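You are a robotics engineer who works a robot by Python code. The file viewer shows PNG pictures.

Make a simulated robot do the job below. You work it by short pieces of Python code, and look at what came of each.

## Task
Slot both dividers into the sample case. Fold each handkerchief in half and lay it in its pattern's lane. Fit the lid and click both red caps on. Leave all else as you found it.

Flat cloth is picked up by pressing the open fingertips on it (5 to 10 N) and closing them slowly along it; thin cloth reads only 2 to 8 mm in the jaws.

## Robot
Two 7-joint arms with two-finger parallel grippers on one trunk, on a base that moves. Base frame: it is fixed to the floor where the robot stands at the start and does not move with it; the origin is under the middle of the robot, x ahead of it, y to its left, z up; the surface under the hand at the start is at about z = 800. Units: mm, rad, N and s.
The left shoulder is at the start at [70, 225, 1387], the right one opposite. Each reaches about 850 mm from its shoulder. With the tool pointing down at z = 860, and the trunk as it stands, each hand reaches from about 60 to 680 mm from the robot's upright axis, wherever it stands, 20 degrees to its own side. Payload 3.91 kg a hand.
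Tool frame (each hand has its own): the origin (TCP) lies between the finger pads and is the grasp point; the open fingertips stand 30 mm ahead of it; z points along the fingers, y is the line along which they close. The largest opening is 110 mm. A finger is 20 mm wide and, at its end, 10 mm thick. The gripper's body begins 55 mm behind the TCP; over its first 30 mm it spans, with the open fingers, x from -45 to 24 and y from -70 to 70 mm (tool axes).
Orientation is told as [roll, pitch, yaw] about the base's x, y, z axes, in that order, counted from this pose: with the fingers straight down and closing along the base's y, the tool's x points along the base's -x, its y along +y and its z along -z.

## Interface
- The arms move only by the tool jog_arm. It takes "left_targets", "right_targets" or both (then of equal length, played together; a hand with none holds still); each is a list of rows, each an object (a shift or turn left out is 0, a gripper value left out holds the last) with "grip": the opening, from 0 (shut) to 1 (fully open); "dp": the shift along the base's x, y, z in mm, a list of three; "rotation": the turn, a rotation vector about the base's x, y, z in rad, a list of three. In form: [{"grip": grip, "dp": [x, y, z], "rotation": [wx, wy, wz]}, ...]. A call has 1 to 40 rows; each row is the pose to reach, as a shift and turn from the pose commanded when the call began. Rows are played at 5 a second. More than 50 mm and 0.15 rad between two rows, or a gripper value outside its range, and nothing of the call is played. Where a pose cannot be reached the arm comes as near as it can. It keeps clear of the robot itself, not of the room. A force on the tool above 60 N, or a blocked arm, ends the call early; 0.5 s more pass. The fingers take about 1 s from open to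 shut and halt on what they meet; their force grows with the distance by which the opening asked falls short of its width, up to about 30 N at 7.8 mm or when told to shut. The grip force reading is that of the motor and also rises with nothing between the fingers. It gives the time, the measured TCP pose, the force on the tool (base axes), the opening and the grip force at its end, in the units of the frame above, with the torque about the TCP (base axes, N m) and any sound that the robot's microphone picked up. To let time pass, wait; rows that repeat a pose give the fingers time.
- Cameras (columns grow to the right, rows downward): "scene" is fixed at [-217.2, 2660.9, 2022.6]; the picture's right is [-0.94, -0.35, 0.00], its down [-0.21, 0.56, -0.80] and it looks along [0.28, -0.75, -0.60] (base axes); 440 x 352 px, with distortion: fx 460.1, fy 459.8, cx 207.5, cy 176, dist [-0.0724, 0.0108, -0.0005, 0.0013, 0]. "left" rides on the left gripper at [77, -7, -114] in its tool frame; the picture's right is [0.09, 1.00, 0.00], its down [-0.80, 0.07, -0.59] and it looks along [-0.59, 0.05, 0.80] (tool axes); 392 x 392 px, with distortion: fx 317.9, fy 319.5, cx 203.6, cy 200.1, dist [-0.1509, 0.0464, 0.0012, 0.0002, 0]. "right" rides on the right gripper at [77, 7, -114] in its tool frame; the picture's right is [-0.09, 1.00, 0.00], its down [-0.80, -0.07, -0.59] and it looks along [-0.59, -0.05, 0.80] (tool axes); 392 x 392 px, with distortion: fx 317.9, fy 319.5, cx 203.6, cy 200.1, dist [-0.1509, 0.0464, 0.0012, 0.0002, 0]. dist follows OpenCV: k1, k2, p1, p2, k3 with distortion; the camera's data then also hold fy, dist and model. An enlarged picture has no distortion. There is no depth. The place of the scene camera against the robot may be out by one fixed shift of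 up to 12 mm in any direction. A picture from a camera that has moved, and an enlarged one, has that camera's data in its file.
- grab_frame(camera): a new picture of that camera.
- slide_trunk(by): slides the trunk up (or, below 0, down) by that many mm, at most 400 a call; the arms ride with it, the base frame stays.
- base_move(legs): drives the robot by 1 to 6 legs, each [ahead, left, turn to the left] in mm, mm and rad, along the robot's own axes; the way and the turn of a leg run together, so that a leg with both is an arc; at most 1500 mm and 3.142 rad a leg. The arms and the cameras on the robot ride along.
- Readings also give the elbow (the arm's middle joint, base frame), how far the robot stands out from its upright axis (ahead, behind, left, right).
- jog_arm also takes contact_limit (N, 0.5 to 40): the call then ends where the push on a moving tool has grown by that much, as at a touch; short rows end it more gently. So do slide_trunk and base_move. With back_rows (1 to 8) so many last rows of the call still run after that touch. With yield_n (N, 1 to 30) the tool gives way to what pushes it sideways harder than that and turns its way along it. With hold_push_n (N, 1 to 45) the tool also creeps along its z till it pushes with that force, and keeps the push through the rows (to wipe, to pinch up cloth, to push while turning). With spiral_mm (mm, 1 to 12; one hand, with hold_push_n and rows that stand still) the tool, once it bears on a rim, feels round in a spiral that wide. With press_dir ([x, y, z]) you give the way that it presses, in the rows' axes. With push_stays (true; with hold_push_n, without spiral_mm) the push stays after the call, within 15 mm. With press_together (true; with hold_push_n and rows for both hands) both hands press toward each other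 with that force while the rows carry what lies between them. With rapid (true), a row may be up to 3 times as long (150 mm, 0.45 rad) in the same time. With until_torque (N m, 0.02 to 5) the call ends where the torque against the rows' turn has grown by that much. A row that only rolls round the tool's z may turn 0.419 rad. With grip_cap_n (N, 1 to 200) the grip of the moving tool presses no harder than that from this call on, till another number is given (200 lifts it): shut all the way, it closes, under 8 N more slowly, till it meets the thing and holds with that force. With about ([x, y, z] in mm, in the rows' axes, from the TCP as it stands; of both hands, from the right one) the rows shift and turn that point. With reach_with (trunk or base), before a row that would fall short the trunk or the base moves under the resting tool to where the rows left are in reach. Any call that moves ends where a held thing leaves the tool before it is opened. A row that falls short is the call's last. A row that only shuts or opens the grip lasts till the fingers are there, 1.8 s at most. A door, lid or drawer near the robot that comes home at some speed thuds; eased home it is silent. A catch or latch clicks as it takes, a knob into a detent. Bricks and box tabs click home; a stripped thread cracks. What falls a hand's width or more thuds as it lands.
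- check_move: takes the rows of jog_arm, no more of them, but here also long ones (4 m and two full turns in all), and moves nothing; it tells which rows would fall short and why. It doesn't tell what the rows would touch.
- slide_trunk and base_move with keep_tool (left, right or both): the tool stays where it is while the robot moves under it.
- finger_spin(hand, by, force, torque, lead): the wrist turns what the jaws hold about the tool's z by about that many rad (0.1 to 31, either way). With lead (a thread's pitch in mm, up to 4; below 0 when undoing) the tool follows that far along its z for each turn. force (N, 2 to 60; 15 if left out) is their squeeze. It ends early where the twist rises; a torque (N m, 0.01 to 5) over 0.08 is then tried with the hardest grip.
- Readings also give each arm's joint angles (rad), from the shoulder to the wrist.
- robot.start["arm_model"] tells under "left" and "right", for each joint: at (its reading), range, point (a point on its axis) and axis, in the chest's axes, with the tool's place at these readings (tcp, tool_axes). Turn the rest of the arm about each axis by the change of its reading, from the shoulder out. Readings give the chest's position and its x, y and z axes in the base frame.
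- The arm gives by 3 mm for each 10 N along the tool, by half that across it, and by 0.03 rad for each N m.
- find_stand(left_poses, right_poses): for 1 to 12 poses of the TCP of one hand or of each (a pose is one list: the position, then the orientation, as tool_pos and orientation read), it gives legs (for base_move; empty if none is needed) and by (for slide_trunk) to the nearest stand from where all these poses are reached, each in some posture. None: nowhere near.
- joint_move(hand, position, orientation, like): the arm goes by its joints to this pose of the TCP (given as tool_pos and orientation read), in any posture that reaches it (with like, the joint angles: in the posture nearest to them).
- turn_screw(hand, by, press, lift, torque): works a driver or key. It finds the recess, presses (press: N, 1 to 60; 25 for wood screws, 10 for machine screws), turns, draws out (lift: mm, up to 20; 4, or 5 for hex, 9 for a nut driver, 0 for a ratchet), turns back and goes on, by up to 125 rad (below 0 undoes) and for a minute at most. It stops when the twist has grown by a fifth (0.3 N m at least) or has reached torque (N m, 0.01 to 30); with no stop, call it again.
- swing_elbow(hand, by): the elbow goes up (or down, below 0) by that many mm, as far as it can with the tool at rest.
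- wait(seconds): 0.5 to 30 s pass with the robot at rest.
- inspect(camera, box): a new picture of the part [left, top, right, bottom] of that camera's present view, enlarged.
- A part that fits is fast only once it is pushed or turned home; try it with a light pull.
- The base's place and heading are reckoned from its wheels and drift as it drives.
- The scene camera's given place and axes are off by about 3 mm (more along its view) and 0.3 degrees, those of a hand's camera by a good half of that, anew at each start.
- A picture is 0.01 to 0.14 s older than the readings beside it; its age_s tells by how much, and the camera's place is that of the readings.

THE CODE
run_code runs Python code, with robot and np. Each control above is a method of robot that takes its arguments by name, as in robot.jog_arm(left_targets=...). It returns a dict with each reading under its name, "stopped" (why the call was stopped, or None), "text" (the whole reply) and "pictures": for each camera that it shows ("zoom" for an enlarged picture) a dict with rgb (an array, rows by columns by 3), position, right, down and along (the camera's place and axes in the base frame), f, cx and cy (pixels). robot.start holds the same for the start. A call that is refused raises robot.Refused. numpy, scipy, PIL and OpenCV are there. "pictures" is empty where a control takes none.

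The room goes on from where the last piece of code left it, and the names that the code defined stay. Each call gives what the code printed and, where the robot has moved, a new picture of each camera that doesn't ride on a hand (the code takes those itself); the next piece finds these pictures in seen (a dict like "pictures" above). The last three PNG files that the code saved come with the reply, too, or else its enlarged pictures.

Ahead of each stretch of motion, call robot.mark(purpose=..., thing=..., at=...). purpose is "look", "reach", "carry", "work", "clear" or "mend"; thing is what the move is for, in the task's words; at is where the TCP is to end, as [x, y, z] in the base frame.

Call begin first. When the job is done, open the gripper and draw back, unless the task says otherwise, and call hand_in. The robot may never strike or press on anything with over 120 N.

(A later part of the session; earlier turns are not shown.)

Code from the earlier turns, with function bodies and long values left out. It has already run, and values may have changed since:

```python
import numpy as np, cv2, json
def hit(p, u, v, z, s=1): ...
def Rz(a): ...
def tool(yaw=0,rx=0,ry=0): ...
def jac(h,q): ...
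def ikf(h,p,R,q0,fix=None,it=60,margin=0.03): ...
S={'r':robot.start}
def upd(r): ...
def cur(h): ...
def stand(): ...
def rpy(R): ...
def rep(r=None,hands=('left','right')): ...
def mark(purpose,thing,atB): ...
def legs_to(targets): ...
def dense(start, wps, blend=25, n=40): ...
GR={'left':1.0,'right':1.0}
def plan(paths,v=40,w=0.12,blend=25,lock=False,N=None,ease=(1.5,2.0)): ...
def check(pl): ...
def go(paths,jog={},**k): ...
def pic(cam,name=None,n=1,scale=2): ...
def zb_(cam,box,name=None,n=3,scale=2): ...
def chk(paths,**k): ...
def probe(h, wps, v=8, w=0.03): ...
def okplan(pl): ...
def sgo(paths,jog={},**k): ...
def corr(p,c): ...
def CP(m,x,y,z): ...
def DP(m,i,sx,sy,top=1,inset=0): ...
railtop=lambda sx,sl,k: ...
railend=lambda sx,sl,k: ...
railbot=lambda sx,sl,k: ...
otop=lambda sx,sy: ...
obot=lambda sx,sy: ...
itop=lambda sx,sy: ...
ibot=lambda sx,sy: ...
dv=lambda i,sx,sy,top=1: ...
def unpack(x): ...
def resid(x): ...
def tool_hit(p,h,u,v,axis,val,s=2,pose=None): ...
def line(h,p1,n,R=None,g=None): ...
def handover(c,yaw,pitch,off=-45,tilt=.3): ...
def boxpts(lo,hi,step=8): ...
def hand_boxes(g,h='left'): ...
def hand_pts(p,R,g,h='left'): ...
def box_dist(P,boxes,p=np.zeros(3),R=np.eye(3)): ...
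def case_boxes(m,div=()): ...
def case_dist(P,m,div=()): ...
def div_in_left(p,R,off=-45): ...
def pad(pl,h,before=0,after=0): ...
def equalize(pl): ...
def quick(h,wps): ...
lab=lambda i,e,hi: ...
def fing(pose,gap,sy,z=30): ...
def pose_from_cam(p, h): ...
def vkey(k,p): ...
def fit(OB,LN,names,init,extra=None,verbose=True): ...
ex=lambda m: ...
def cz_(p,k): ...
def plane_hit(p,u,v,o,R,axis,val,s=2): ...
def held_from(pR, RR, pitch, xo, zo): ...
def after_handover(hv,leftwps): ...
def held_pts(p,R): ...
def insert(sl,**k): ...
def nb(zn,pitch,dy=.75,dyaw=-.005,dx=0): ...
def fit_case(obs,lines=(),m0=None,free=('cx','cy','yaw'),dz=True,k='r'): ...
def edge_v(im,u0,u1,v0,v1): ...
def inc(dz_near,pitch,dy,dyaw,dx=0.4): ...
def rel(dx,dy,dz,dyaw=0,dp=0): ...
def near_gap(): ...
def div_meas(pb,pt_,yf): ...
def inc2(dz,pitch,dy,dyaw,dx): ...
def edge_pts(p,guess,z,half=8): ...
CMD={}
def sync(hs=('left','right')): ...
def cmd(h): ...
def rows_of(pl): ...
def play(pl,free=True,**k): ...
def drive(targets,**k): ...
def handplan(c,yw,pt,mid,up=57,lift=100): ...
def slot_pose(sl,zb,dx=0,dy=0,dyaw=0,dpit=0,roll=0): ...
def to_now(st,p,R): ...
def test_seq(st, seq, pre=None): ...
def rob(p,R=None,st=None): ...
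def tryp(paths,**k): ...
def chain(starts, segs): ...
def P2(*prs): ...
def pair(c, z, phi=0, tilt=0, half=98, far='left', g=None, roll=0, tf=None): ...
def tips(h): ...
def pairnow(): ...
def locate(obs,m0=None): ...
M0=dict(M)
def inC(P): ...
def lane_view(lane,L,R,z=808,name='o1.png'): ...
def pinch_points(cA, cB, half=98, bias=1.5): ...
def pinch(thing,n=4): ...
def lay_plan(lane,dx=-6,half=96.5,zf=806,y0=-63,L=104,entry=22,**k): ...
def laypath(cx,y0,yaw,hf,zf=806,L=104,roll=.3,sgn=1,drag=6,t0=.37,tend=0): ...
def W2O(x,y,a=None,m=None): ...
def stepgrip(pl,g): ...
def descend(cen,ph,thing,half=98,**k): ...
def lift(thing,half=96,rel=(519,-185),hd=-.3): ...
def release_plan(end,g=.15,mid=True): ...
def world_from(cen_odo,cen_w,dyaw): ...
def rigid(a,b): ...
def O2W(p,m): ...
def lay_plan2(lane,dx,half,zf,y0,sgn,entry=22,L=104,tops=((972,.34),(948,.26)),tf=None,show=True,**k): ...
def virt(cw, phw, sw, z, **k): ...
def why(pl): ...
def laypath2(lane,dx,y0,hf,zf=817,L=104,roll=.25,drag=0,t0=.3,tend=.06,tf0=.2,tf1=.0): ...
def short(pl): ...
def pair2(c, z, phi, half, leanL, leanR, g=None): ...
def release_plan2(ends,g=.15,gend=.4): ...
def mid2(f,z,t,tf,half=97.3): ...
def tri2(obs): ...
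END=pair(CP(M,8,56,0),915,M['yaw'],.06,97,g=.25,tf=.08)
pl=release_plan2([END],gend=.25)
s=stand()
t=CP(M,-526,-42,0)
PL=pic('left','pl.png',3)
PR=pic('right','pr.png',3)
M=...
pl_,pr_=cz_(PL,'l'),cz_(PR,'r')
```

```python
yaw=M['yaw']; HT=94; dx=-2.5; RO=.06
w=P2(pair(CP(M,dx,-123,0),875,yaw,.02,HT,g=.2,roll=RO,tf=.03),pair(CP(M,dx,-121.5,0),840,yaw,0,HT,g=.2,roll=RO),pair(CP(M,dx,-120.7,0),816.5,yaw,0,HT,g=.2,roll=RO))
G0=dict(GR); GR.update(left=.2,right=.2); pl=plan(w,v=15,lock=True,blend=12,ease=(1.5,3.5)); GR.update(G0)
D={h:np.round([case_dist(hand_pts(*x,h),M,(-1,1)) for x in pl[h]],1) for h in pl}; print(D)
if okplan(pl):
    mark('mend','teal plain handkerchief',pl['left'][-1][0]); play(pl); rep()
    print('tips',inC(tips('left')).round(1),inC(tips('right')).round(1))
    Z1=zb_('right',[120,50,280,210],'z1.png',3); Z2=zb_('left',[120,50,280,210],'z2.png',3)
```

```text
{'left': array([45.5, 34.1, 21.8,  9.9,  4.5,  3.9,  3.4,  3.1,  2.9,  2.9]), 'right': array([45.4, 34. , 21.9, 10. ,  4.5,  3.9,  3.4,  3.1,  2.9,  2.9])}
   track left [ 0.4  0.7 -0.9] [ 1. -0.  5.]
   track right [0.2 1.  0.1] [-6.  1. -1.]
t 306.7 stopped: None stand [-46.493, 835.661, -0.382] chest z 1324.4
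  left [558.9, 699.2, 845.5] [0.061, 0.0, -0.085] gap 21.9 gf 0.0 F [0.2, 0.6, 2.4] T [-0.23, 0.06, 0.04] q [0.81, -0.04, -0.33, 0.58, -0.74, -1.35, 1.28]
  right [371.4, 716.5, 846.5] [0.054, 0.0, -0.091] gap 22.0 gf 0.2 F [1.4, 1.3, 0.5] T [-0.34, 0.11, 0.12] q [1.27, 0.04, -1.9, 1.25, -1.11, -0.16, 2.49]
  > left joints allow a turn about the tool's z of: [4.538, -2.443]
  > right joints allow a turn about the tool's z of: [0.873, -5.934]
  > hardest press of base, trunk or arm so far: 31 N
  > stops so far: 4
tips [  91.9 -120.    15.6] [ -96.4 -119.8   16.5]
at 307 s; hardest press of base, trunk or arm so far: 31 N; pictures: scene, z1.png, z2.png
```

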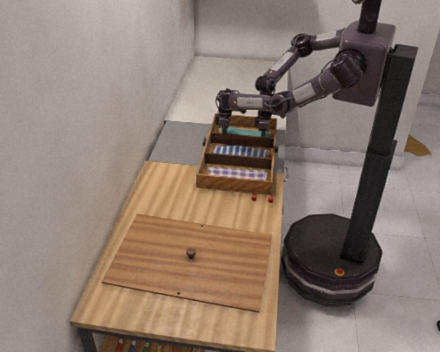

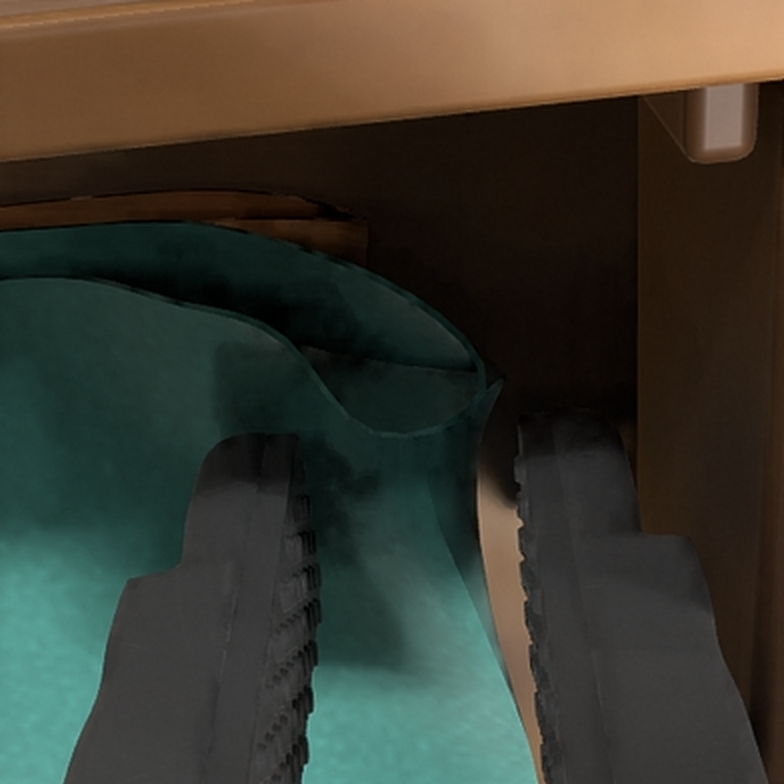

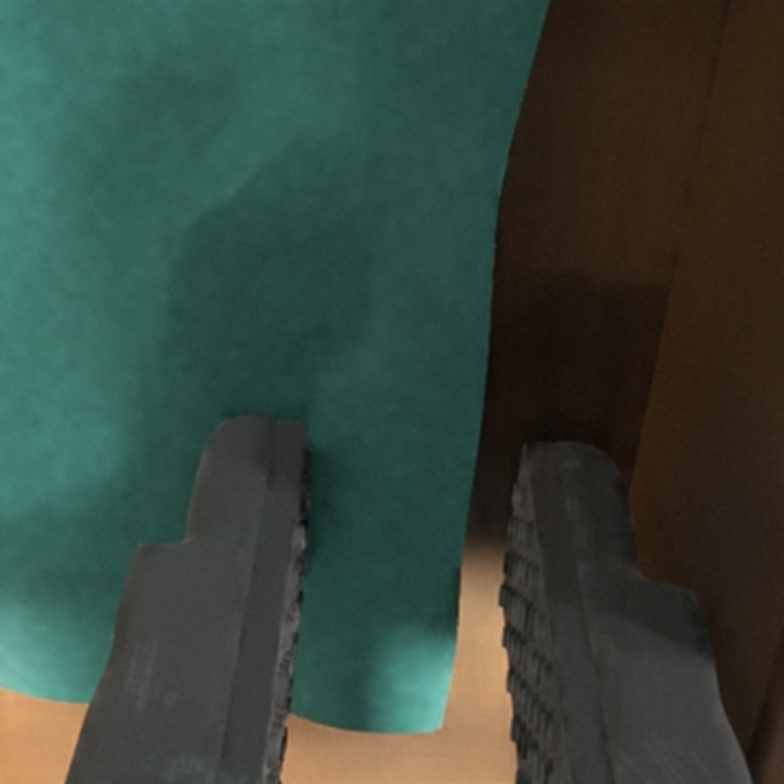

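```python
pl={h:[CMD[h]+(0.,)] for h in CMD}
mark('mend','teal plain handkerchief',CMD['left'][0]); play(pl,free=False); rep()
Z1=zb_('right',[120,50,280,210],'z1.png',3); Z2=zb_('left',[120,50,280,210],'z2.png',3)
```

```text
track left [0.2 0.3 0.3] [ 0. -0.  3.]
   track right [0.2 0.3 0.6] [ 2.  2. -0.]
t 307.8 stopped: None stand [-46.493, 835.661, -0.382] chest z 1324.4
  left [558.9, 699.2, 846.3] [0.061, 0.0, -0.085] gap 1.6 gf 30.5 F [-0.6, 0.3, 2.3] T [-0.19, -0.07, -0.01] q [0.81, -0.04, -0.32, 0.58, -0.74, -1.35, 1.28]
  right [371.5, 716.3, 847.1] [0.059, 0.002, -0.091] gap 2.3 gf 30.3 F [-0.4, 1.1, -1.2] T [-0.29, -0.15, -0.01] q [1.27, 0.04, -1.89, 1.25, -1.11, -0.15, 2.49]
  > left joints allow a turn about the tool's z of: [4.538, -2.443]
  > right joints allow a turn about the tool's z of: [0.873, -5.934]
  > hardest press of base, trunk or arm so far: 31 N
  > stops so far: 4
at 308 s; hardest press of base, trunk or arm so far: 31 N; pictures: scene, z1.png, z2.png
```

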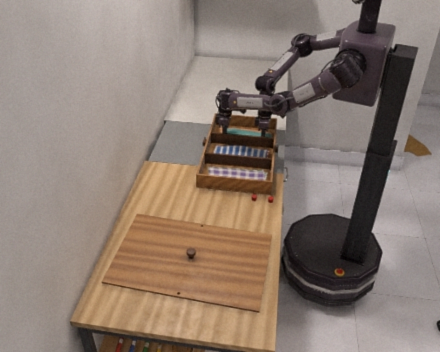

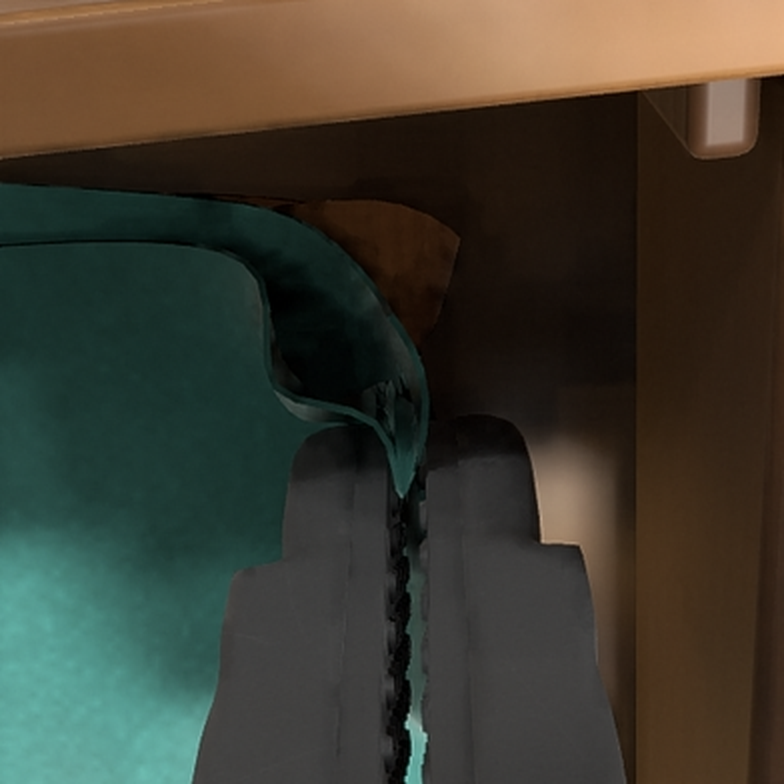

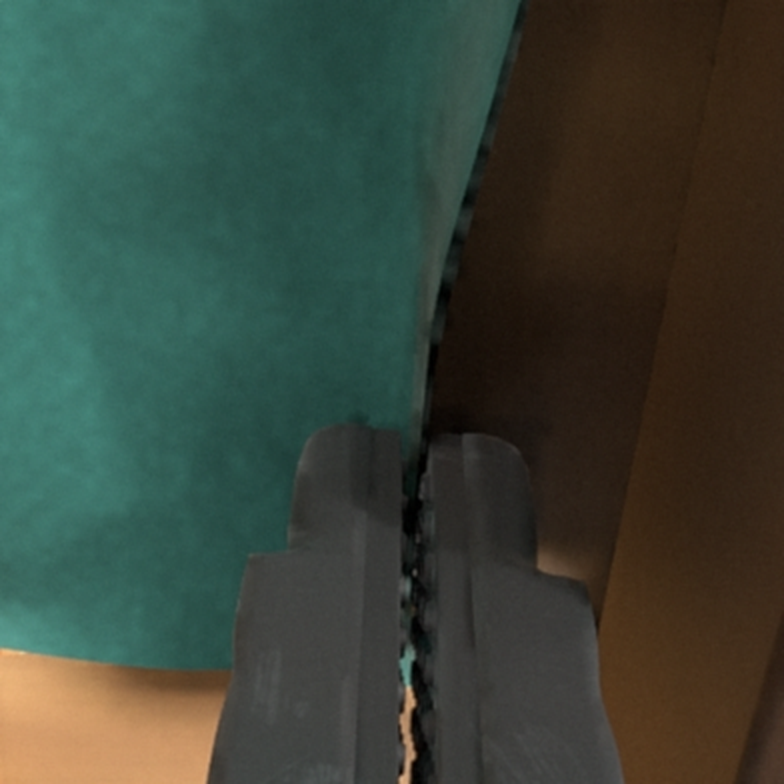

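```python
w=P2(pair(CP(M,dx,-123,0),832,yaw,0,HT,g=0.,roll=.03),pair(CP(M,dx,-140,0),858,yaw,0,HT,g=0.,roll=0))
pl=plan(w,v=14,lock=True,blend=12,ease=(2,1.5))
if okplan(pl):
    mark('mend','teal plain handkerchief',pl['left'][-1][0]); play(pl); rep()
    PS=zb_('scene',[195,95,295,175],'ps.png'); PL=pic('left','pl.png',3); PR=pic('right','pr.png',3)
```

```text
track left [0.2 0.4 0.6] [ 0. -0. -1.]
   track right [0.1 0.2 0. ] [ 2.  2. -2.]
t 309.4 stopped: None stand [-46.493, 835.661, -0.382] chest z 1324.4
  left [557.1, 681.5, 888.6] [0.0, 0.0, -0.091] gap 1.6 gf 29.5 F [-0.1, 1.4, 0.6] T [-0.1, -0.05, -0.11] q [0.79, -0.08, -0.19, 0.71, -0.86, -1.46, 1.34]
  right [369.7, 698.3, 888.0] [0.002, 0.002, -0.092] gap 2.2 gf 30.9 F [0.1, 1.1, -1.4] T [-0.27, -0.07, -0.21] q [1.34, 0.09, -1.85, 1.36, -1.23, -0.16, 2.55]
  > left joints allow a turn about the tool's z of: [4.887, -2.618]
  > right joints allow a turn about the tool's z of: [0.524, -5.934]
  > hardest press of base, trunk or arm so far: 31 N
  > stops so far: 4
at 309 s; hardest press of base, trunk or arm so far: 31 N; pictures: scene, ps.png, pl.png, pr.png
```

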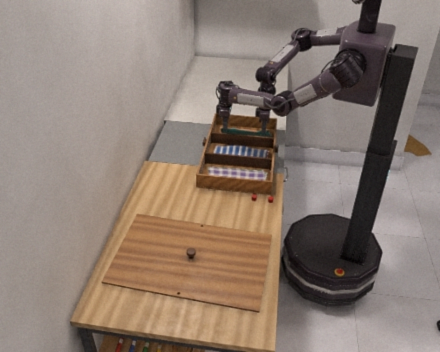

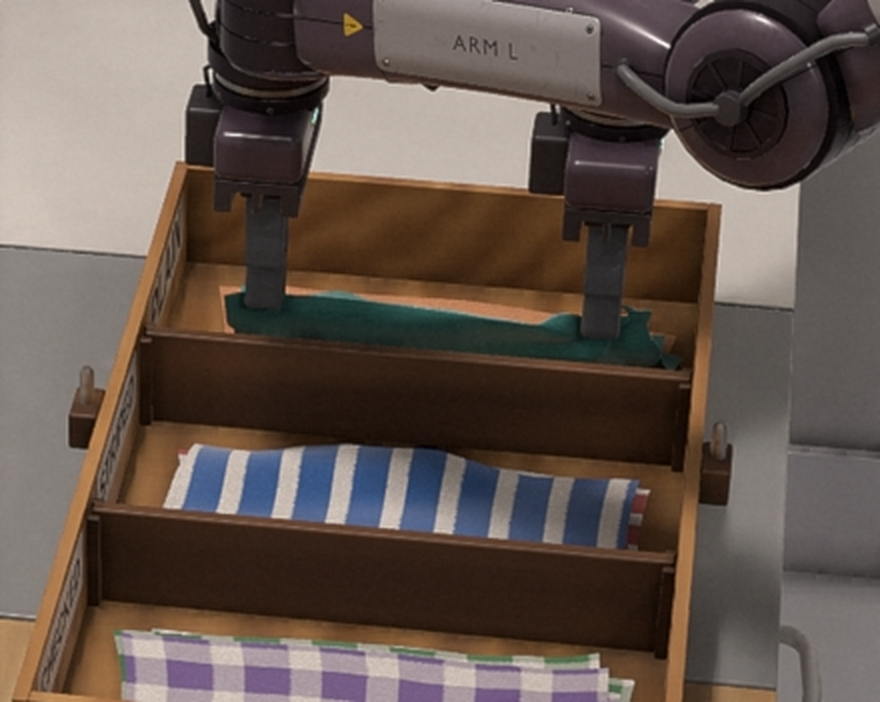

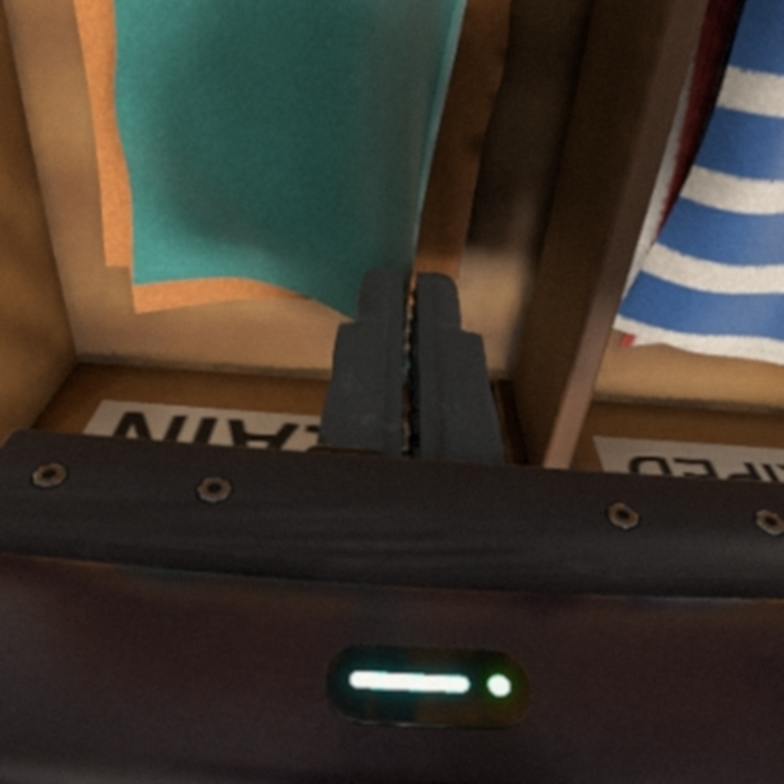

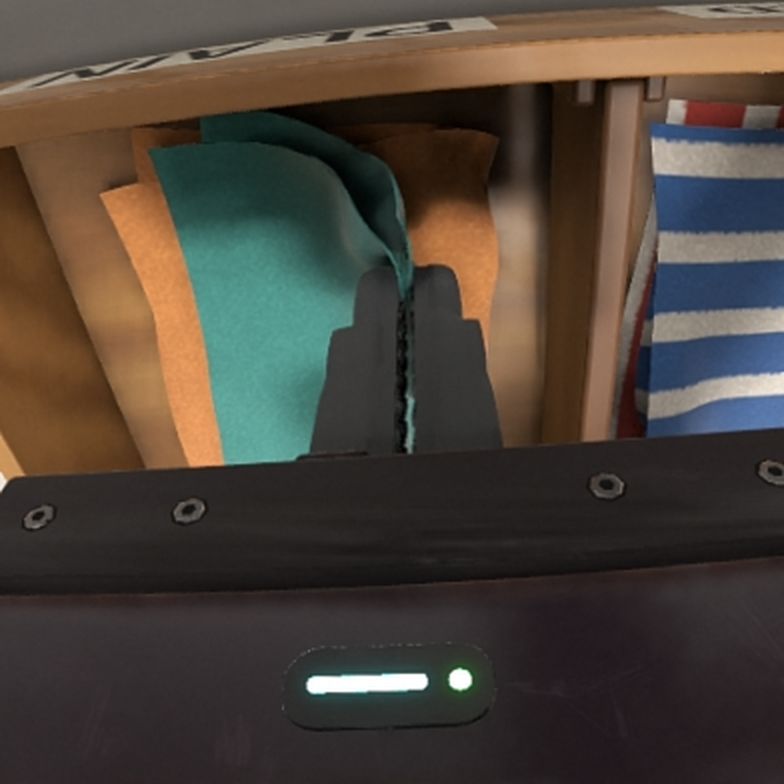

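```python
w=P2(pair(CP(M,dx,-180,0),900,yaw,0,HT+.3,g=0.),pair(CP(M,dx,-218,0),932,yaw,0,HT+.5,g=0.),pair(CP(M,dx,-232,0),952,yaw,0,HT+.5,g=0.))
pl=plan(w,v=18,lock=True,blend=14,ease=(1.5,2))
if okplan(pl):
    mark('mend','teal plain handkerchief',pl['left'][-1][0]); play(pl); rep()
    PS=zb_('scene',[195,85,295,165],'ps.png'); PL=pic('left','pl.png',3); PR=pic('right','pr.png',3)
```

```text
track left [-0.   0.4  0. ] [ 2. -0. -2.]
   track right [-0.6  0.6 -0.9] [ 3. -0. -1.]
t 312.6 stopped: None stand [-46.493, 835.661, -0.382] chest z 1325.0
  left [549.1, 589.9, 982.0] [0.002, 0.0, -0.092] gap 1.6 gf 29.8 F [-0.1, -0.1, -0.2] T [-0.02, 0.15, -0.02] q [1.04, -0.26, -0.16, 0.52, -0.75, -1.57, 1.34]
  right [360.3, 607.0, 981.1] [0.003, 0.0, -0.091] gap 2.2 gf 30.3 F [-0.6, 0.0, -2.4] T [-0.13, -0.22, -0.03] q [1.63, 0.36, -1.9, 1.65, -1.26, 0.02, 2.56]
  > left joints allow a turn about the tool's z of: [4.538, -1.396]
  > right joints allow a turn about the tool's z of: [0.524, -5.934]
  > hardest press of base, trunk or arm so far: 31 N
  > stops so far: 4
at 313 s; hardest press of base, trunk or arm so far: 31 N; pictures: scene, ps.png, pl.png, pr.png
```

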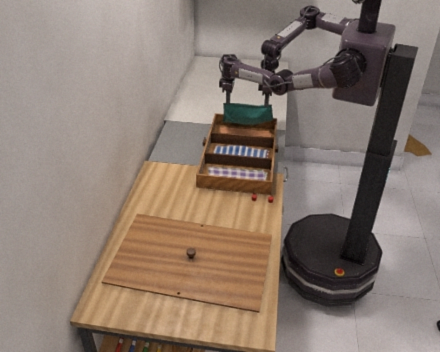

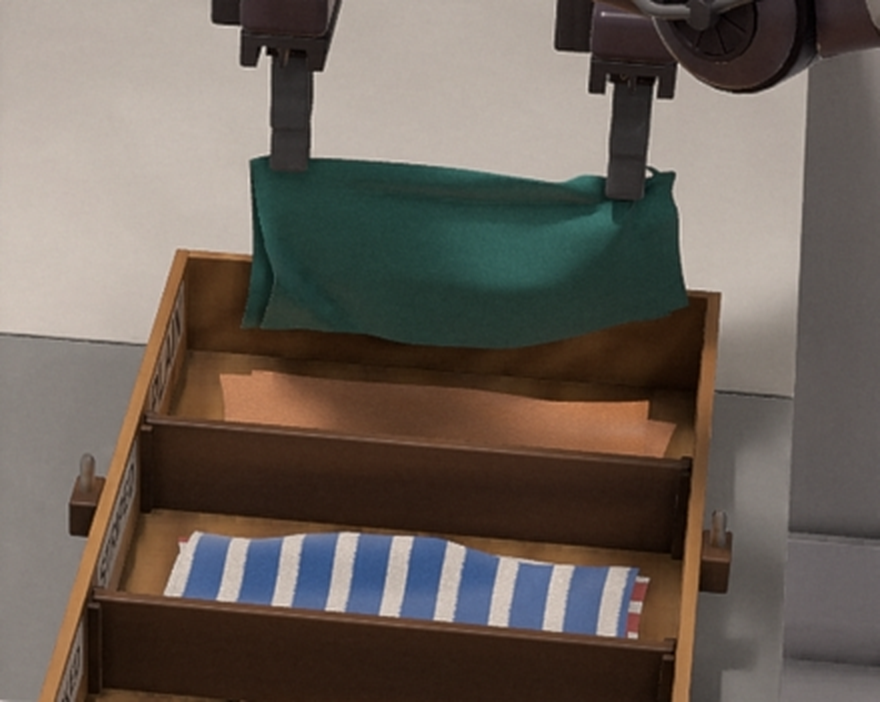

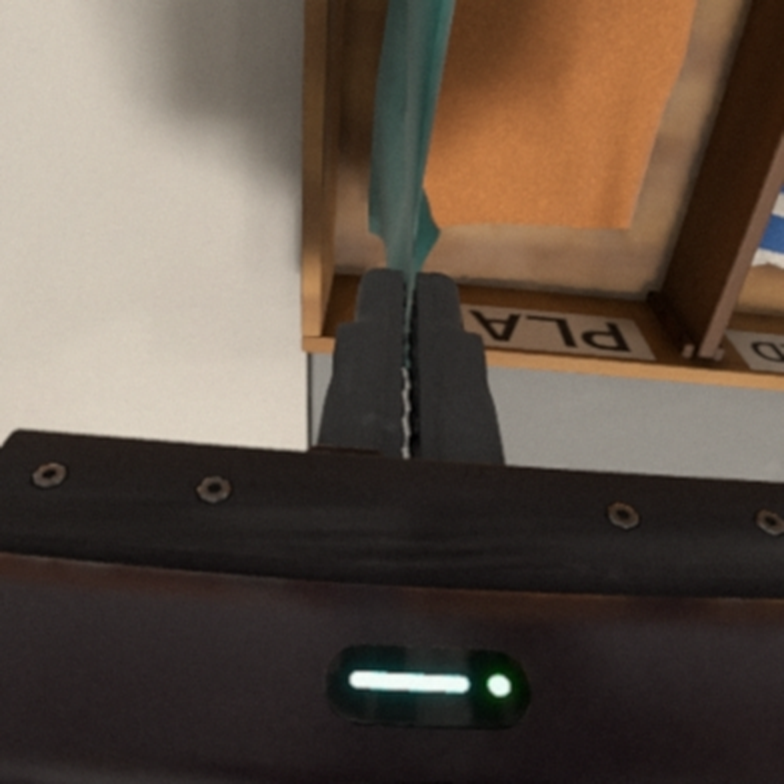

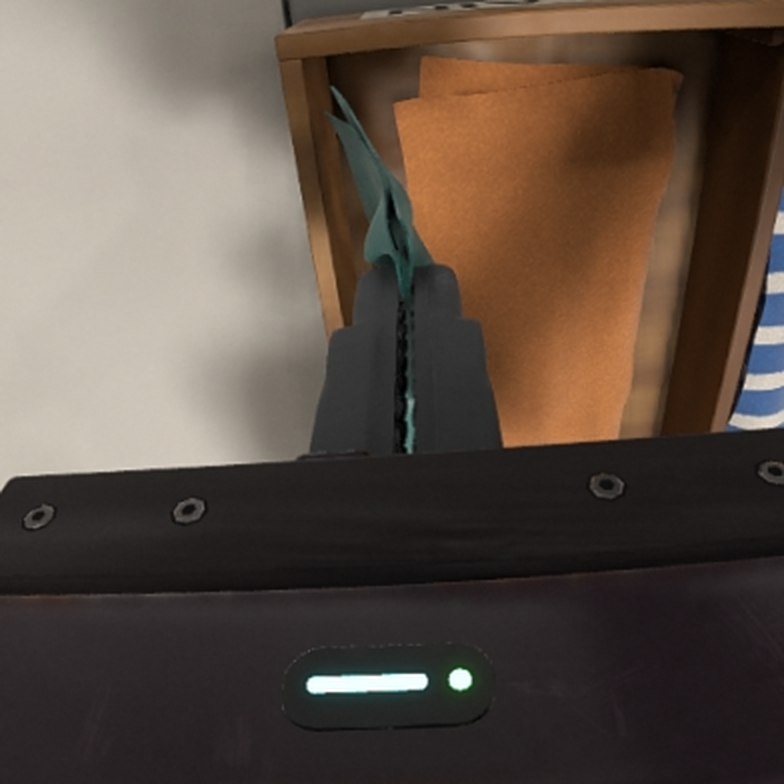

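```python
sc=cz_(PS,'s'); o0=CP(M0,0,0,0)
for uv,y in [((245,326),-238),((262,328),-222),((480,348),-232),((480,348),-222),((688,305),-258),((292,170),-232),((625,198),-232)]:
    print(uv,plane_hit(sc,*uv,o0,Rz(M0['yaw']),1,y).round())
pl_,pr_=cz_(PL,'l'),cz_(PR,'r')
for z in (835,850): print(z,inC(hit(pl_,441,232,z,2)).round(),inC(hit(pl_,369,232,z,2)).round(),inC(hit(pr_,331,86,z,2)).round(),inC(hit(pr_,327,113,z,2)).round())
for nm,uv in dict(top_near=(394,102),bot_near=(421,56),crease=(683,75)).items(): print(nm,inC(hit(pr_,*uv,809,2)).round())
print(inC(hit(pl_,630,228,812,2)).round())
Z1=zb_('left',[150,60,270,180],'z1.png',3)
```

```text
(245, 326) [ 115. -238.   40.]
(262, 328) [ 103. -222.   49.]
(480, 348) [ -24. -232.   41.]
(480, 348) [ -24. -222.   47.]
(688, 305) [-141. -258.   66.]
(292, 170) [  89. -232.  148.]
(625, 198) [-100. -232.  146.]
835 [ 115. -214.   35.] [ 118. -245.   35.] [-136. -259.   35.] [-126. -262.   35.]
850 [ 109. -215.   50.] [ 112. -245.   50.] [-138. -257.   50.] [-129. -260.   50.]
top_near [-123. -236.    9.]
bot_near [-140. -223.    9.]
crease [-126. -110.    9.]
[ 112. -122.   12.]
at 313 s; hardest press of base, trunk or arm so far: 31 N; pictures: z1.png
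```

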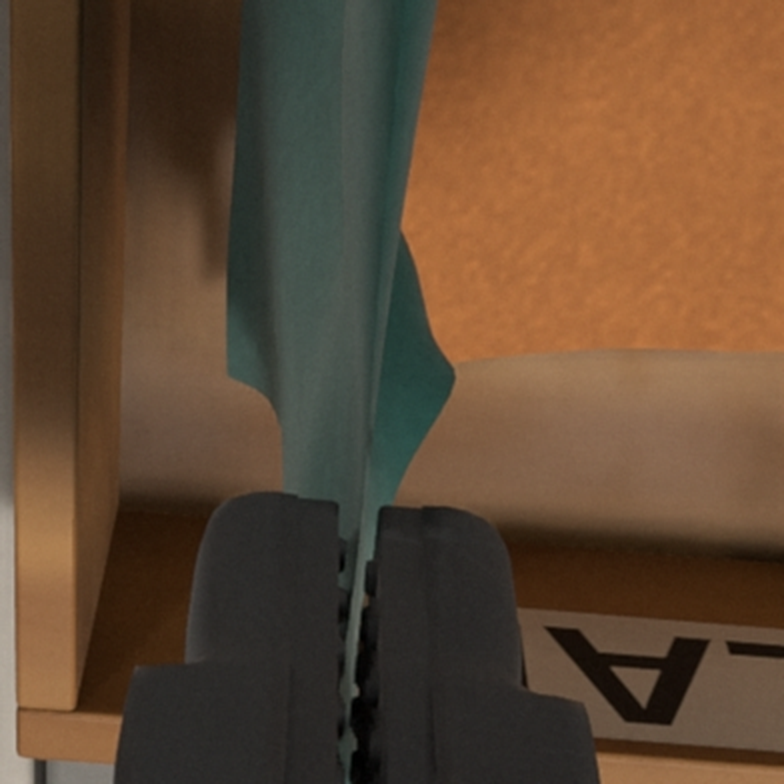

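```python
w=P2(*[pair(CP(M,dx+3,y,0),800+z,yaw,0,HT+.4,g=0.,roll=-ro) for y,z,ro in ((-250,134,0),(-253,117,0),(-238,106,.02),(-212,96,.07),(-186,78,.13),(-158,51,.2),(-135,29,.25),(-129.5,24,.25))])
pl=plan(w,v=14,w=.06,lock=True,blend=9); ok=okplan(pl)
D={h:np.round([case_dist(hand_pts(*x,h),M,(-1,1)) for x in pl[h]]) for h in pl}; print(D)
print(np.array([inC(x[0]+30*x[1][:,2]) for x in pl['right']]).round().T)
if ok and min(D[h].min() for h in D)>6:
    mark('mend','teal plain handkerchief',pl['left'][-1][0]); play(pl); rep()
    PS=zb_('scene',[195,95,295,175],'ps.png'); PL=pic('left','pl.png',3); PR=pic('right','pr.png',3)
```

```text
{'left': array([80., 71., 60., 47., 39., 39., 43., 48., 49., 47., 47., 47., 42., 33., 23., 14., 12.]), 'right': array([80., 71., 60., 47., 39., 39., 43., 48., 50., 48., 48., 48., 42., 33., 23., 14., 12.])}
[[ -97.  -95.  -94.  -94.  -94.  -94.  -94.  -94.  -94.  -94.  -94.  -94.  -94.  -94.  -94.  -94.  -94.]
 [-235. -243. -251. -250. -240. -229. -217. -206. -195. -185. -176. -167. -158. -148. -139. -132. -129.]
 [ 148.  140.  129.  116.  108.  102.   98.   92.   85.   77.   68.   59.   51.   42.   33.   26.   24.]]
   track left [-1.2  1.8  0.5] [ 4. -2. -1.]
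   track right [ 0.2  1.  -0.4] [ 4. -4.  3.]
t 316.6 stopped: None stand [-46.493, 835.661, -0.382] chest z 1325.0
  left [560.7, 700.5, 853.6] [-0.246, -0.002, -0.091] gap 1.6 gf 30.0 F [-0.6, 0.2, 0.8] T [-0.11, -0.21, 0.13] q [0.64, -0.04, -0.01, 0.82, -0.81, -1.29, 1.12]
  right [374.0, 716.7, 852.7] [-0.246, -0.004, -0.087] gap 2.2 gf 30.4 F [0.2, 0.4, -2.5] T [-0.12, -0.11, 0.02] q [1.34, -0.25, -2.08, 1.05, -1.28, -0.11, 2.66]
  > left joints allow a turn about the tool's z of: [5.934, -1.047]
  > right joints allow a turn about the tool's z of: [0.524, -1.396]
  > hardest press of base, trunk or arm so far: 31 N
  > stops so far: 4
at 317 s; hardest press of base, trunk or arm so far: 31 N; pictures: scene, ps.png, pl.png, pr.png
```

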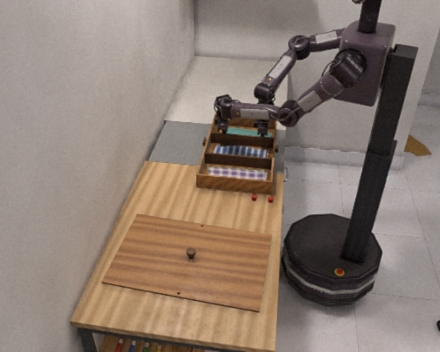

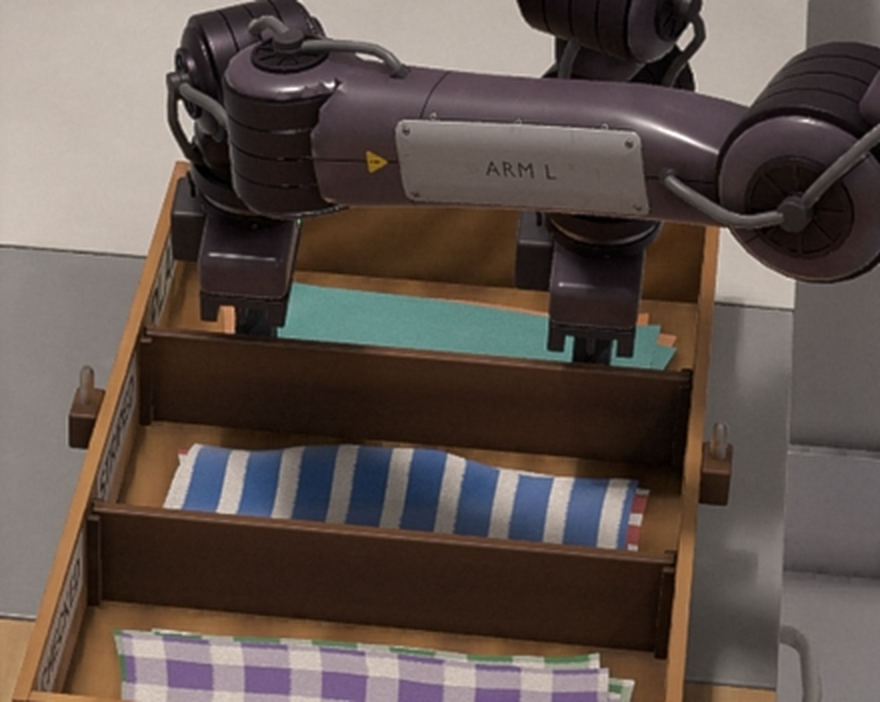

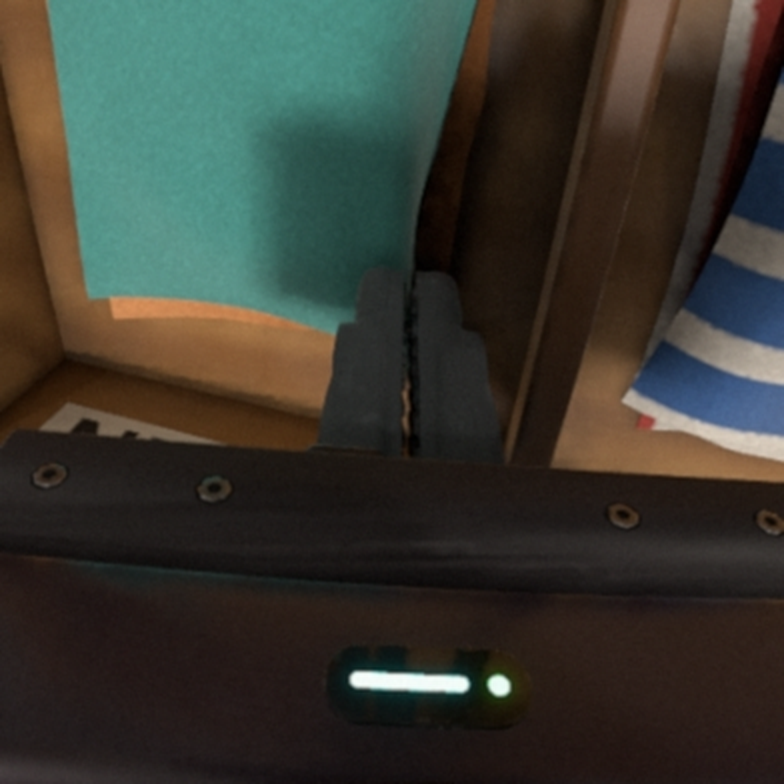

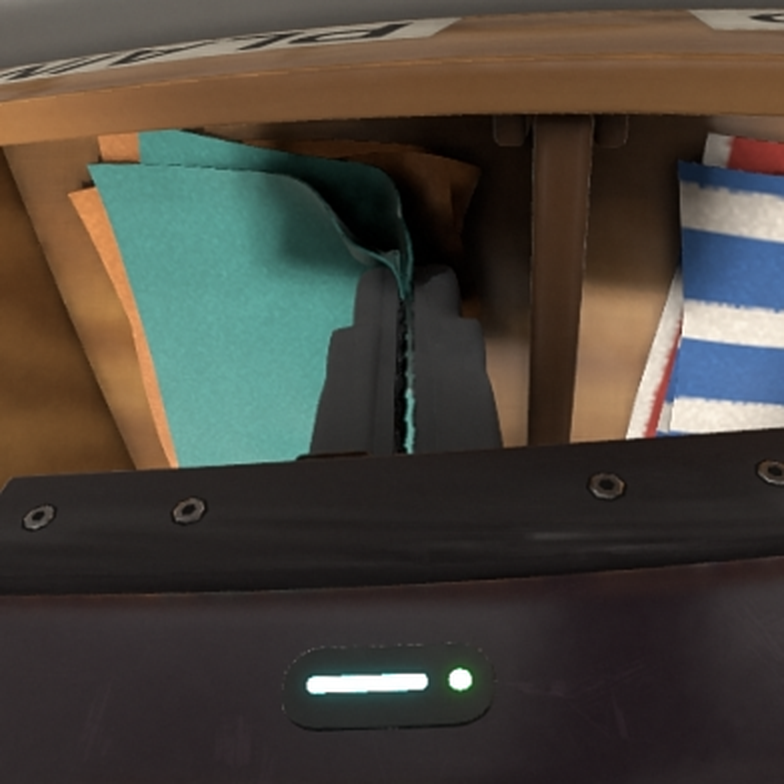

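```python
LZ=zb_('scene',[95,190,295,350],'z1.png',5); LK=zb_('scene',[160,218,226,271],'z2.png',5); CZ=zb_('scene',[232,172,298,225],'z3.png',5)
```

```text
at 317 s; hardest press of base, trunk or arm so far: 31 N; pictures: z1.png, z2.png, z3.png
```

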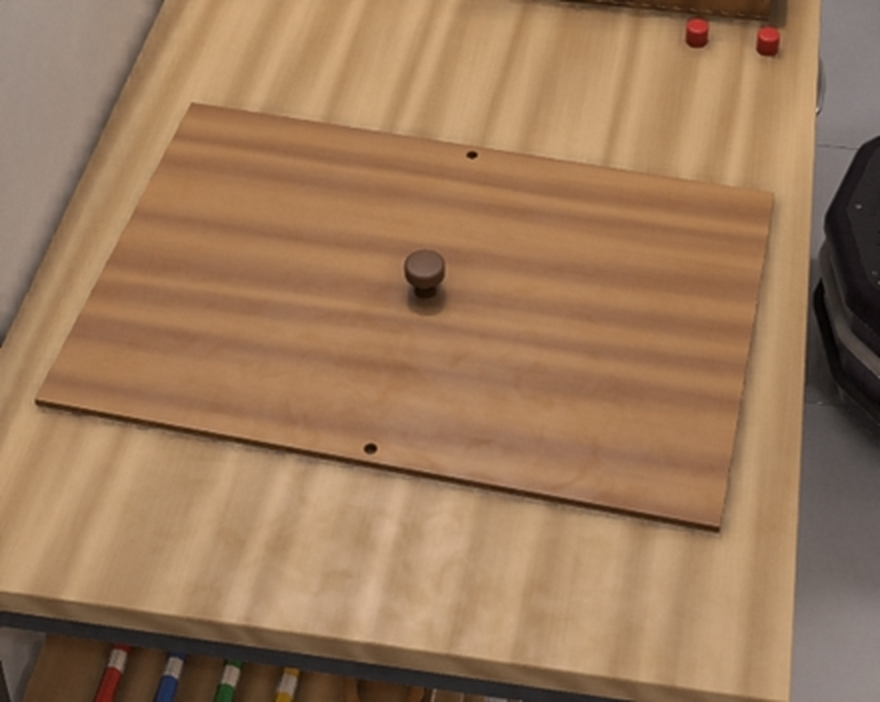

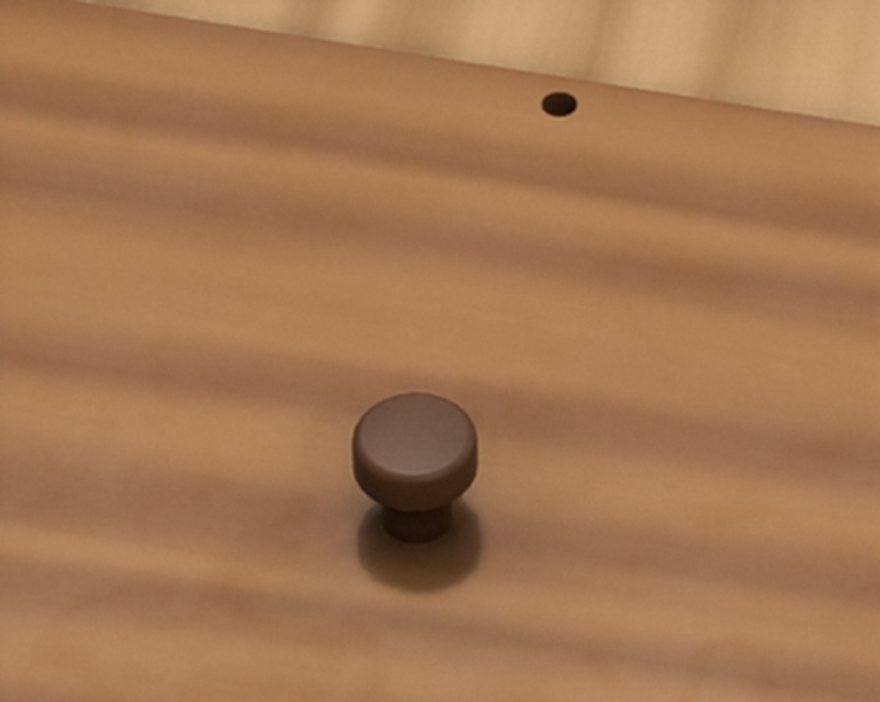

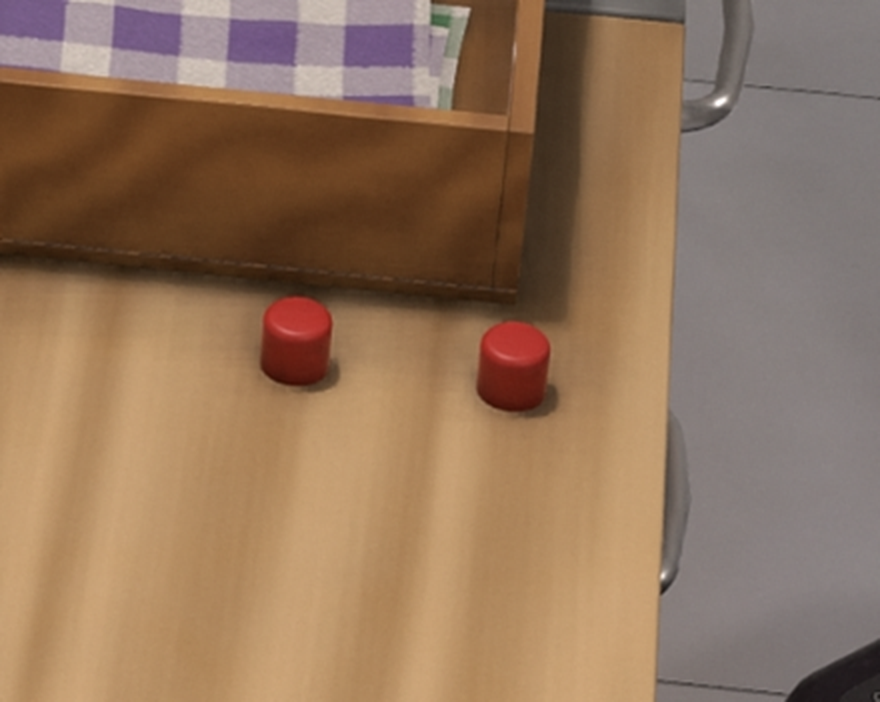

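```python
lz,lk,cz2=cz_(LZ,'s'),cz_(LK,'s'),cz_(CZ,'s')
zt=805.5
C=[hit(lz,u,v,zt,2) for u,v in ((191,102),(773,192),(720,526),(36,400))]; H=[hit(lz,471.7,154.7,zt,2),hit(lz,370.5,448.3,zt,2)]
print(np.round(C,1),[round(np.linalg.norm(C[i]-C[(i+1)%4]),1) for i in range(4)]); print(np.round(H,1),np.linalg.norm(H[0]-H[1]),np.mean(C,0),np.mean(H,0))
print('angles',np.arctan2(*(C[0]-C[1])[[1,0]]),np.arctan2(*(C[3]-C[2])[[1,0]]),np.arctan2(*(H[1]-H[0])[[1,0]])-np.pi/2)
print('hole',hit(lk,559.5,104,zt,2),np.linalg.norm(hit(lk,541.5,104,zt,2)-hit(lk,577.5,104,zt,2)))
cl=np.mean(H,0)
for nm,uv in dict(top=(415,434),stembase=(417,521),headlow=(414,468)).items(): print(nm,plane_hit(lk,*uv,np.zeros(3),np.eye(3),1,cl[1]).round(1))
print('knob dia',np.linalg.norm(hit(lk,352,450,835,2)-hit(lk,478,450,835,2)),'stem',np.linalg.norm(hit(lk,383,520,808,2)-hit(lk,451,520,808,2)))
for uv,ub in (((298,318),(296,361)),((515,343),(512,387))):
    b=hit(cz2,*ub,800,2); print('cap',b.round(1),plane_hit(cz2,*uv,np.zeros(3),np.eye(3),1,b[1]).round(1))
print('cap dia',np.linalg.norm(hit(cz2,261,340,810,2)-hit(cz2,332,340,810,2)))
print(lz['position'])
print(plane_hit(lz,720,532,np.zeros(3),np.eye(3),1,C[2][1]))
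```

```text
[[ 827.2 1342.5  805.5]
 [ 287.7 1382.7  805.5]
 [ 313.2 1742.8  805.5]
 [ 852.3 1703.4  805.5]] [np.float64(541.0), np.float64(361.0), np.float64(540.6), np.float64(361.8)]
[[ 557.8 1374.6  805.5]
 [ 582.7 1710.9  805.5]] 337.2359277425536 [ 570.1  1542.86  805.5 ] [ 570.24 1542.73  805.5 ]
angles -0.07444917078630098 -0.07295524742766439 -0.0738315066058366
hole [ 557.3  1374.74  805.5 ] 10.632191012775852
top [ 569.8 1542.7  837.2]
stembase [ 570.  1542.7  803.3]
headlow [ 570.4 1542.7  824. ]
knob dia 34.03495284668451 stem 18.548233503477995
cap [ 368.  1176.4  800. ] [ 368.5 1176.4  817.5]
cap [ 299.8 1179.2  800. ] [ 300.3 1179.2  817.9]
cap dia 22.42808856112935
[ 340.88 2670.61 2027.64]
[ 312.73 1742.8   798.48]
at 317 s; hardest press of base, trunk or arm so far: 31 N; pictures: none, as the robot has not moved
```

```python
s=stand(); print('world',O2W(s,M),s[2]-M['yaw']+M0['yaw'])
def vp(pw,yaw,sw,rx=0,ry=0):
    d=s[2]-sw[2]; p=np.array([s[0],s[1],0])+Rz(d)@[pw[0]-sw[0],pw[1]-sw[1],pw[2]]; return (p,tool(yaw+d,rx,ry),0.)
KN=np.array([570.2,1542.8]); DY=-1.509
def endq(h,wps):
    q=np.array(S['r'][h+'_joint angles']); out=[]
    for p,R,_ in wps:
        q,e=ikf(h,Rz(s[2]).T@(p-[s[0],s[1],1324]),Rz(s[2]).T@R,q); out.append(q.round(2).tolist())
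    return out
up=[(CP(M,92,-125,135),tool(M['yaw'],0,-.1),0.)]
R_=[(CP(M,-94,-125,135),tool(M['yaw'],0,-.05),0.),vp((275,790,1015),.5,(-68,830,-.3))]
for S1,S2 in [((-62,1190,-.3),(-68,830,-.3))]:
  for y0 in (-.1,.3,1.5,1.9):
    y1=y0+DY
    L=up+[vp((*KN,955),y0,S1),vp((*KN,842),y0,S1),vp((560,1535,962),y0,S1),vp((490,1400,962),y0+DY*.45,S1),vp((457,866,962),y1,S2),vp((457,866,910),y1,S2)]
    pl=plan({'left':L,'right':R_},v=45,w=.14); n=len(pl['left'])
    if n>40: pl=plan({'left':L,'right':R_},N=40)
    print(y0,short(pl)); print('   ',endq('left',L)[2::2])
```

```text
world [-67.2  831.65] -0.30357904599056207
-0.1 (30, True, [])
    [[0.51, 0.51, 0.4, 0.74, -0.96, -1.33, 0.53], [0.26, -0.05, 0.52, 1.73, -0.46, -1.98, -0.55], [0.19, -0.1, 0.08, 1.62, -0.45, -1.83, -0.93]]
0.3 (30, True, [])
    [[0.49, 0.47, 0.46, 0.79, -0.87, -1.38, 0.83], [0.26, -0.05, 0.52, 1.73, -0.46, -1.98, -0.15], [0.19, -0.1, 0.08, 1.62, -0.45, -1.83, -0.53]]
1.5 (31, True, [])
    [[0.45, 0.36, 0.55, 0.92, -0.49, -1.48, 1.64], [0.26, -0.06, 0.52, 1.73, -0.46, -1.98, 1.06], [0.19, -0.1, 0.08, 1.62, -0.45, -1.83, 0.67]]
1.9 (34, True, [])
    [[0.44, 0.33, 0.56, 0.95, -0.34, -1.49, 1.9], [0.26, -0.05, 0.52, 1.73, -0.46, -1.98, 1.45], [0.19, -0.1, 0.08, 1.62, -0.45, -1.83, 1.07]]
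at 317 s; hardest press of base, trunk or arm so far: 31 N; pictures: scene
```

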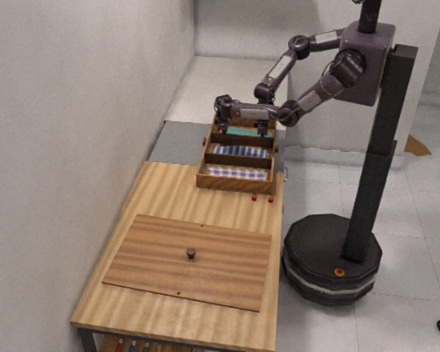

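```python
DY=1.633; TZ=65
for S1,S2 in [((-62,1200,-.3),(-72,835,-.3))]:
  for y0 in (-.1,-.3):
    y1=y0+DY
    L=up+[vp((*KN,955),y0,S1),vp((*KN,842),y0,S1),vp((545,1520,957-TZ),y0+.05,S1),vp((500,1400,957-TZ),y0+DY*.45,S1),vp((457,866,957-TZ),y1,S2),vp((457,866,910-TZ),y1,S2),vp((457,866,975-TZ),y1,S2)]
    L2=[vp((368,1176,945-TZ),1.55,S2),vp((368,1176,834-TZ),1.55,S2),vp((368,1176,935-TZ),1.55,S2),vp((625,864,945-TZ),1.2,S2),vp((625,864,906-TZ),1.2,S2),vp((625,864,945-TZ),1.2,S2),vp((300,1179,935-TZ),1.55,S2),vp((300,1179,834-TZ),1.55,S2),vp((300,1179,935-TZ),1.55,S2),vp((288,868,940-TZ),1.2,S2),vp((288,868,906-TZ),1.2,S2)]
    R_=[(CP(M,-94,-125,135),tool(M['yaw'],0,-.05),0.),vp((255,740,955),.5,S2)]
    pl=plan({'left':L,'right':R_},v=45,w=.14); print(y0,short(pl))
    for w_,q in zip(L+L2,endq('left',L+L2)): print('   ',q)
    pl=plan({'left':L+L2,'right':R_},N=40); print(short(pl))
```

```text
-0.1 (30, False, [('left', '22', 'joint 5, 7 at its end (1 is at the shoulder)', '4.0')])
    [0.68, -0.08, -0.13, 1.0, -0.82, -1.61, 1.26]
    [0.64, 0.29, 0.84, 1.06, -1.18, -1.9, 0.53]
    [0.51, 0.5, 0.4, 0.76, -0.98, -1.33, 0.56]
    [0.5, 0.31, 0.72, 1.03, -1.33, -1.69, 0.81]
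    [0.36, -0.05, 0.68, 1.42, -1.19, -1.86, 1.47]
    [0.23, -0.12, 0.15, 1.52, -0.76, -1.79, 2.45]
    [0.22, -0.03, 0.07, 1.4, -0.74, -1.64, 2.52]
    [0.25, -0.16, 0.19, 1.55, -0.8, -1.86, 2.46]
    [0.13, -0.17, 1.08, 1.8, -0.92, -1.82, 1.68]
    [-0.11, 0.09, 0.77, 1.47, -0.86, -1.38, 1.94]
    [0.16, -0.15, 1.12, 1.75, -1.1, -1.81, 1.82]
    [0.96, 0.11, -0.11, 0.39, -0.62, -1.3, 2.08]
    [1.05, 0.05, -0.08, 0.11, -0.24, -1.15, 1.72]
    [1.12, 0.11, -0.28, 0.12, -0.75, -1.11, 2.22]
    [-0.6, 0.55, 0.6, 1.86, -1.44, -0.82, 2.97]
    [-0.48, 0.52, 0.41, 1.59, -1.19, -0.89, 2.77]
    [-0.6, 0.55, 0.6, 1.86, -1.44, -0.82, 2.97]
    [-0.22, -0.35, 0.19, 1.93, -1.34, -1.87, 2.57]
    [-0.2, -0.18, 0.1, 1.82, -1.4, -1.73, 2.76]
(40, False, [('left', '13', 'joint 5, 7 at its end (1 is at the shoulder)', '36.0')])
-0.3 (30, False, [('left', '23', 'joint 5, 7 at its end (1 is at the shoulder)', '5.0')])
    [0.68, -0.08, -0.13, 1.0, -0.82, -1.61, 1.26]
    [0.66, 0.29, 0.86, 1.03, -1.25, -1.91, 0.39]
    [0.52, 0.51, 0.37, 0.75, -1.0, -1.31, 0.4]
    [0.51, 0.33, 0.71, 0.99, -1.39, -1.68, 0.68]
    [0.4, -0.06, 0.73, 1.39, -1.31, -1.89, 1.35]
    [0.26, -0.15, 0.2, 1.49, -0.91, -1.81, 2.37]
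    [0.25, -0.03, 0.09, 1.36, -0.9, -1.63, 2.45]
    [0.28, -0.2, 0.26, 1.52, -0.97, -1.88, 2.38]
    [0.16, -0.17, 1.11, 1.79, -1.02, -1.83, 1.74]
    [-0.12, 0.12, 0.75, 1.45, -0.94, -1.36, 2.04]
    [0.22, -0.16, 1.19, 1.72, -1.24, -1.85, 1.91]
    [1.0, 0.12, -0.16, 0.33, -0.68, -1.26, 2.14]
    [1.05, 0.05, -0.08, 0.11, -0.24, -1.15, 1.72]
    [1.14, 0.1, -0.3, 0.08, -0.75, -1.09, 2.22]
    [-0.6, 0.55, 0.6, 1.86, -1.44, -0.82, 2.97]
    [-0.48, 0.52, 0.41, 1.59, -1.19, -0.89, 2.77]
    [-0.6, 0.55, 0.6, 1.86, -1.44, -0.82, 2.97]
    [-0.22, -0.35, 0.19, 1.93, -1.34, -1.87, 2.57]
    [-0.2, -0.18, 0.1, 1.82, -1.4, -1.73, 2.76]
(40, False, [('left', '13', 'joint 5, 7 at its end (1 is at the shoulder)', '11.0')])
at 317 s; hardest press of base, trunk or arm so far: 31 N; pictures: scene
```

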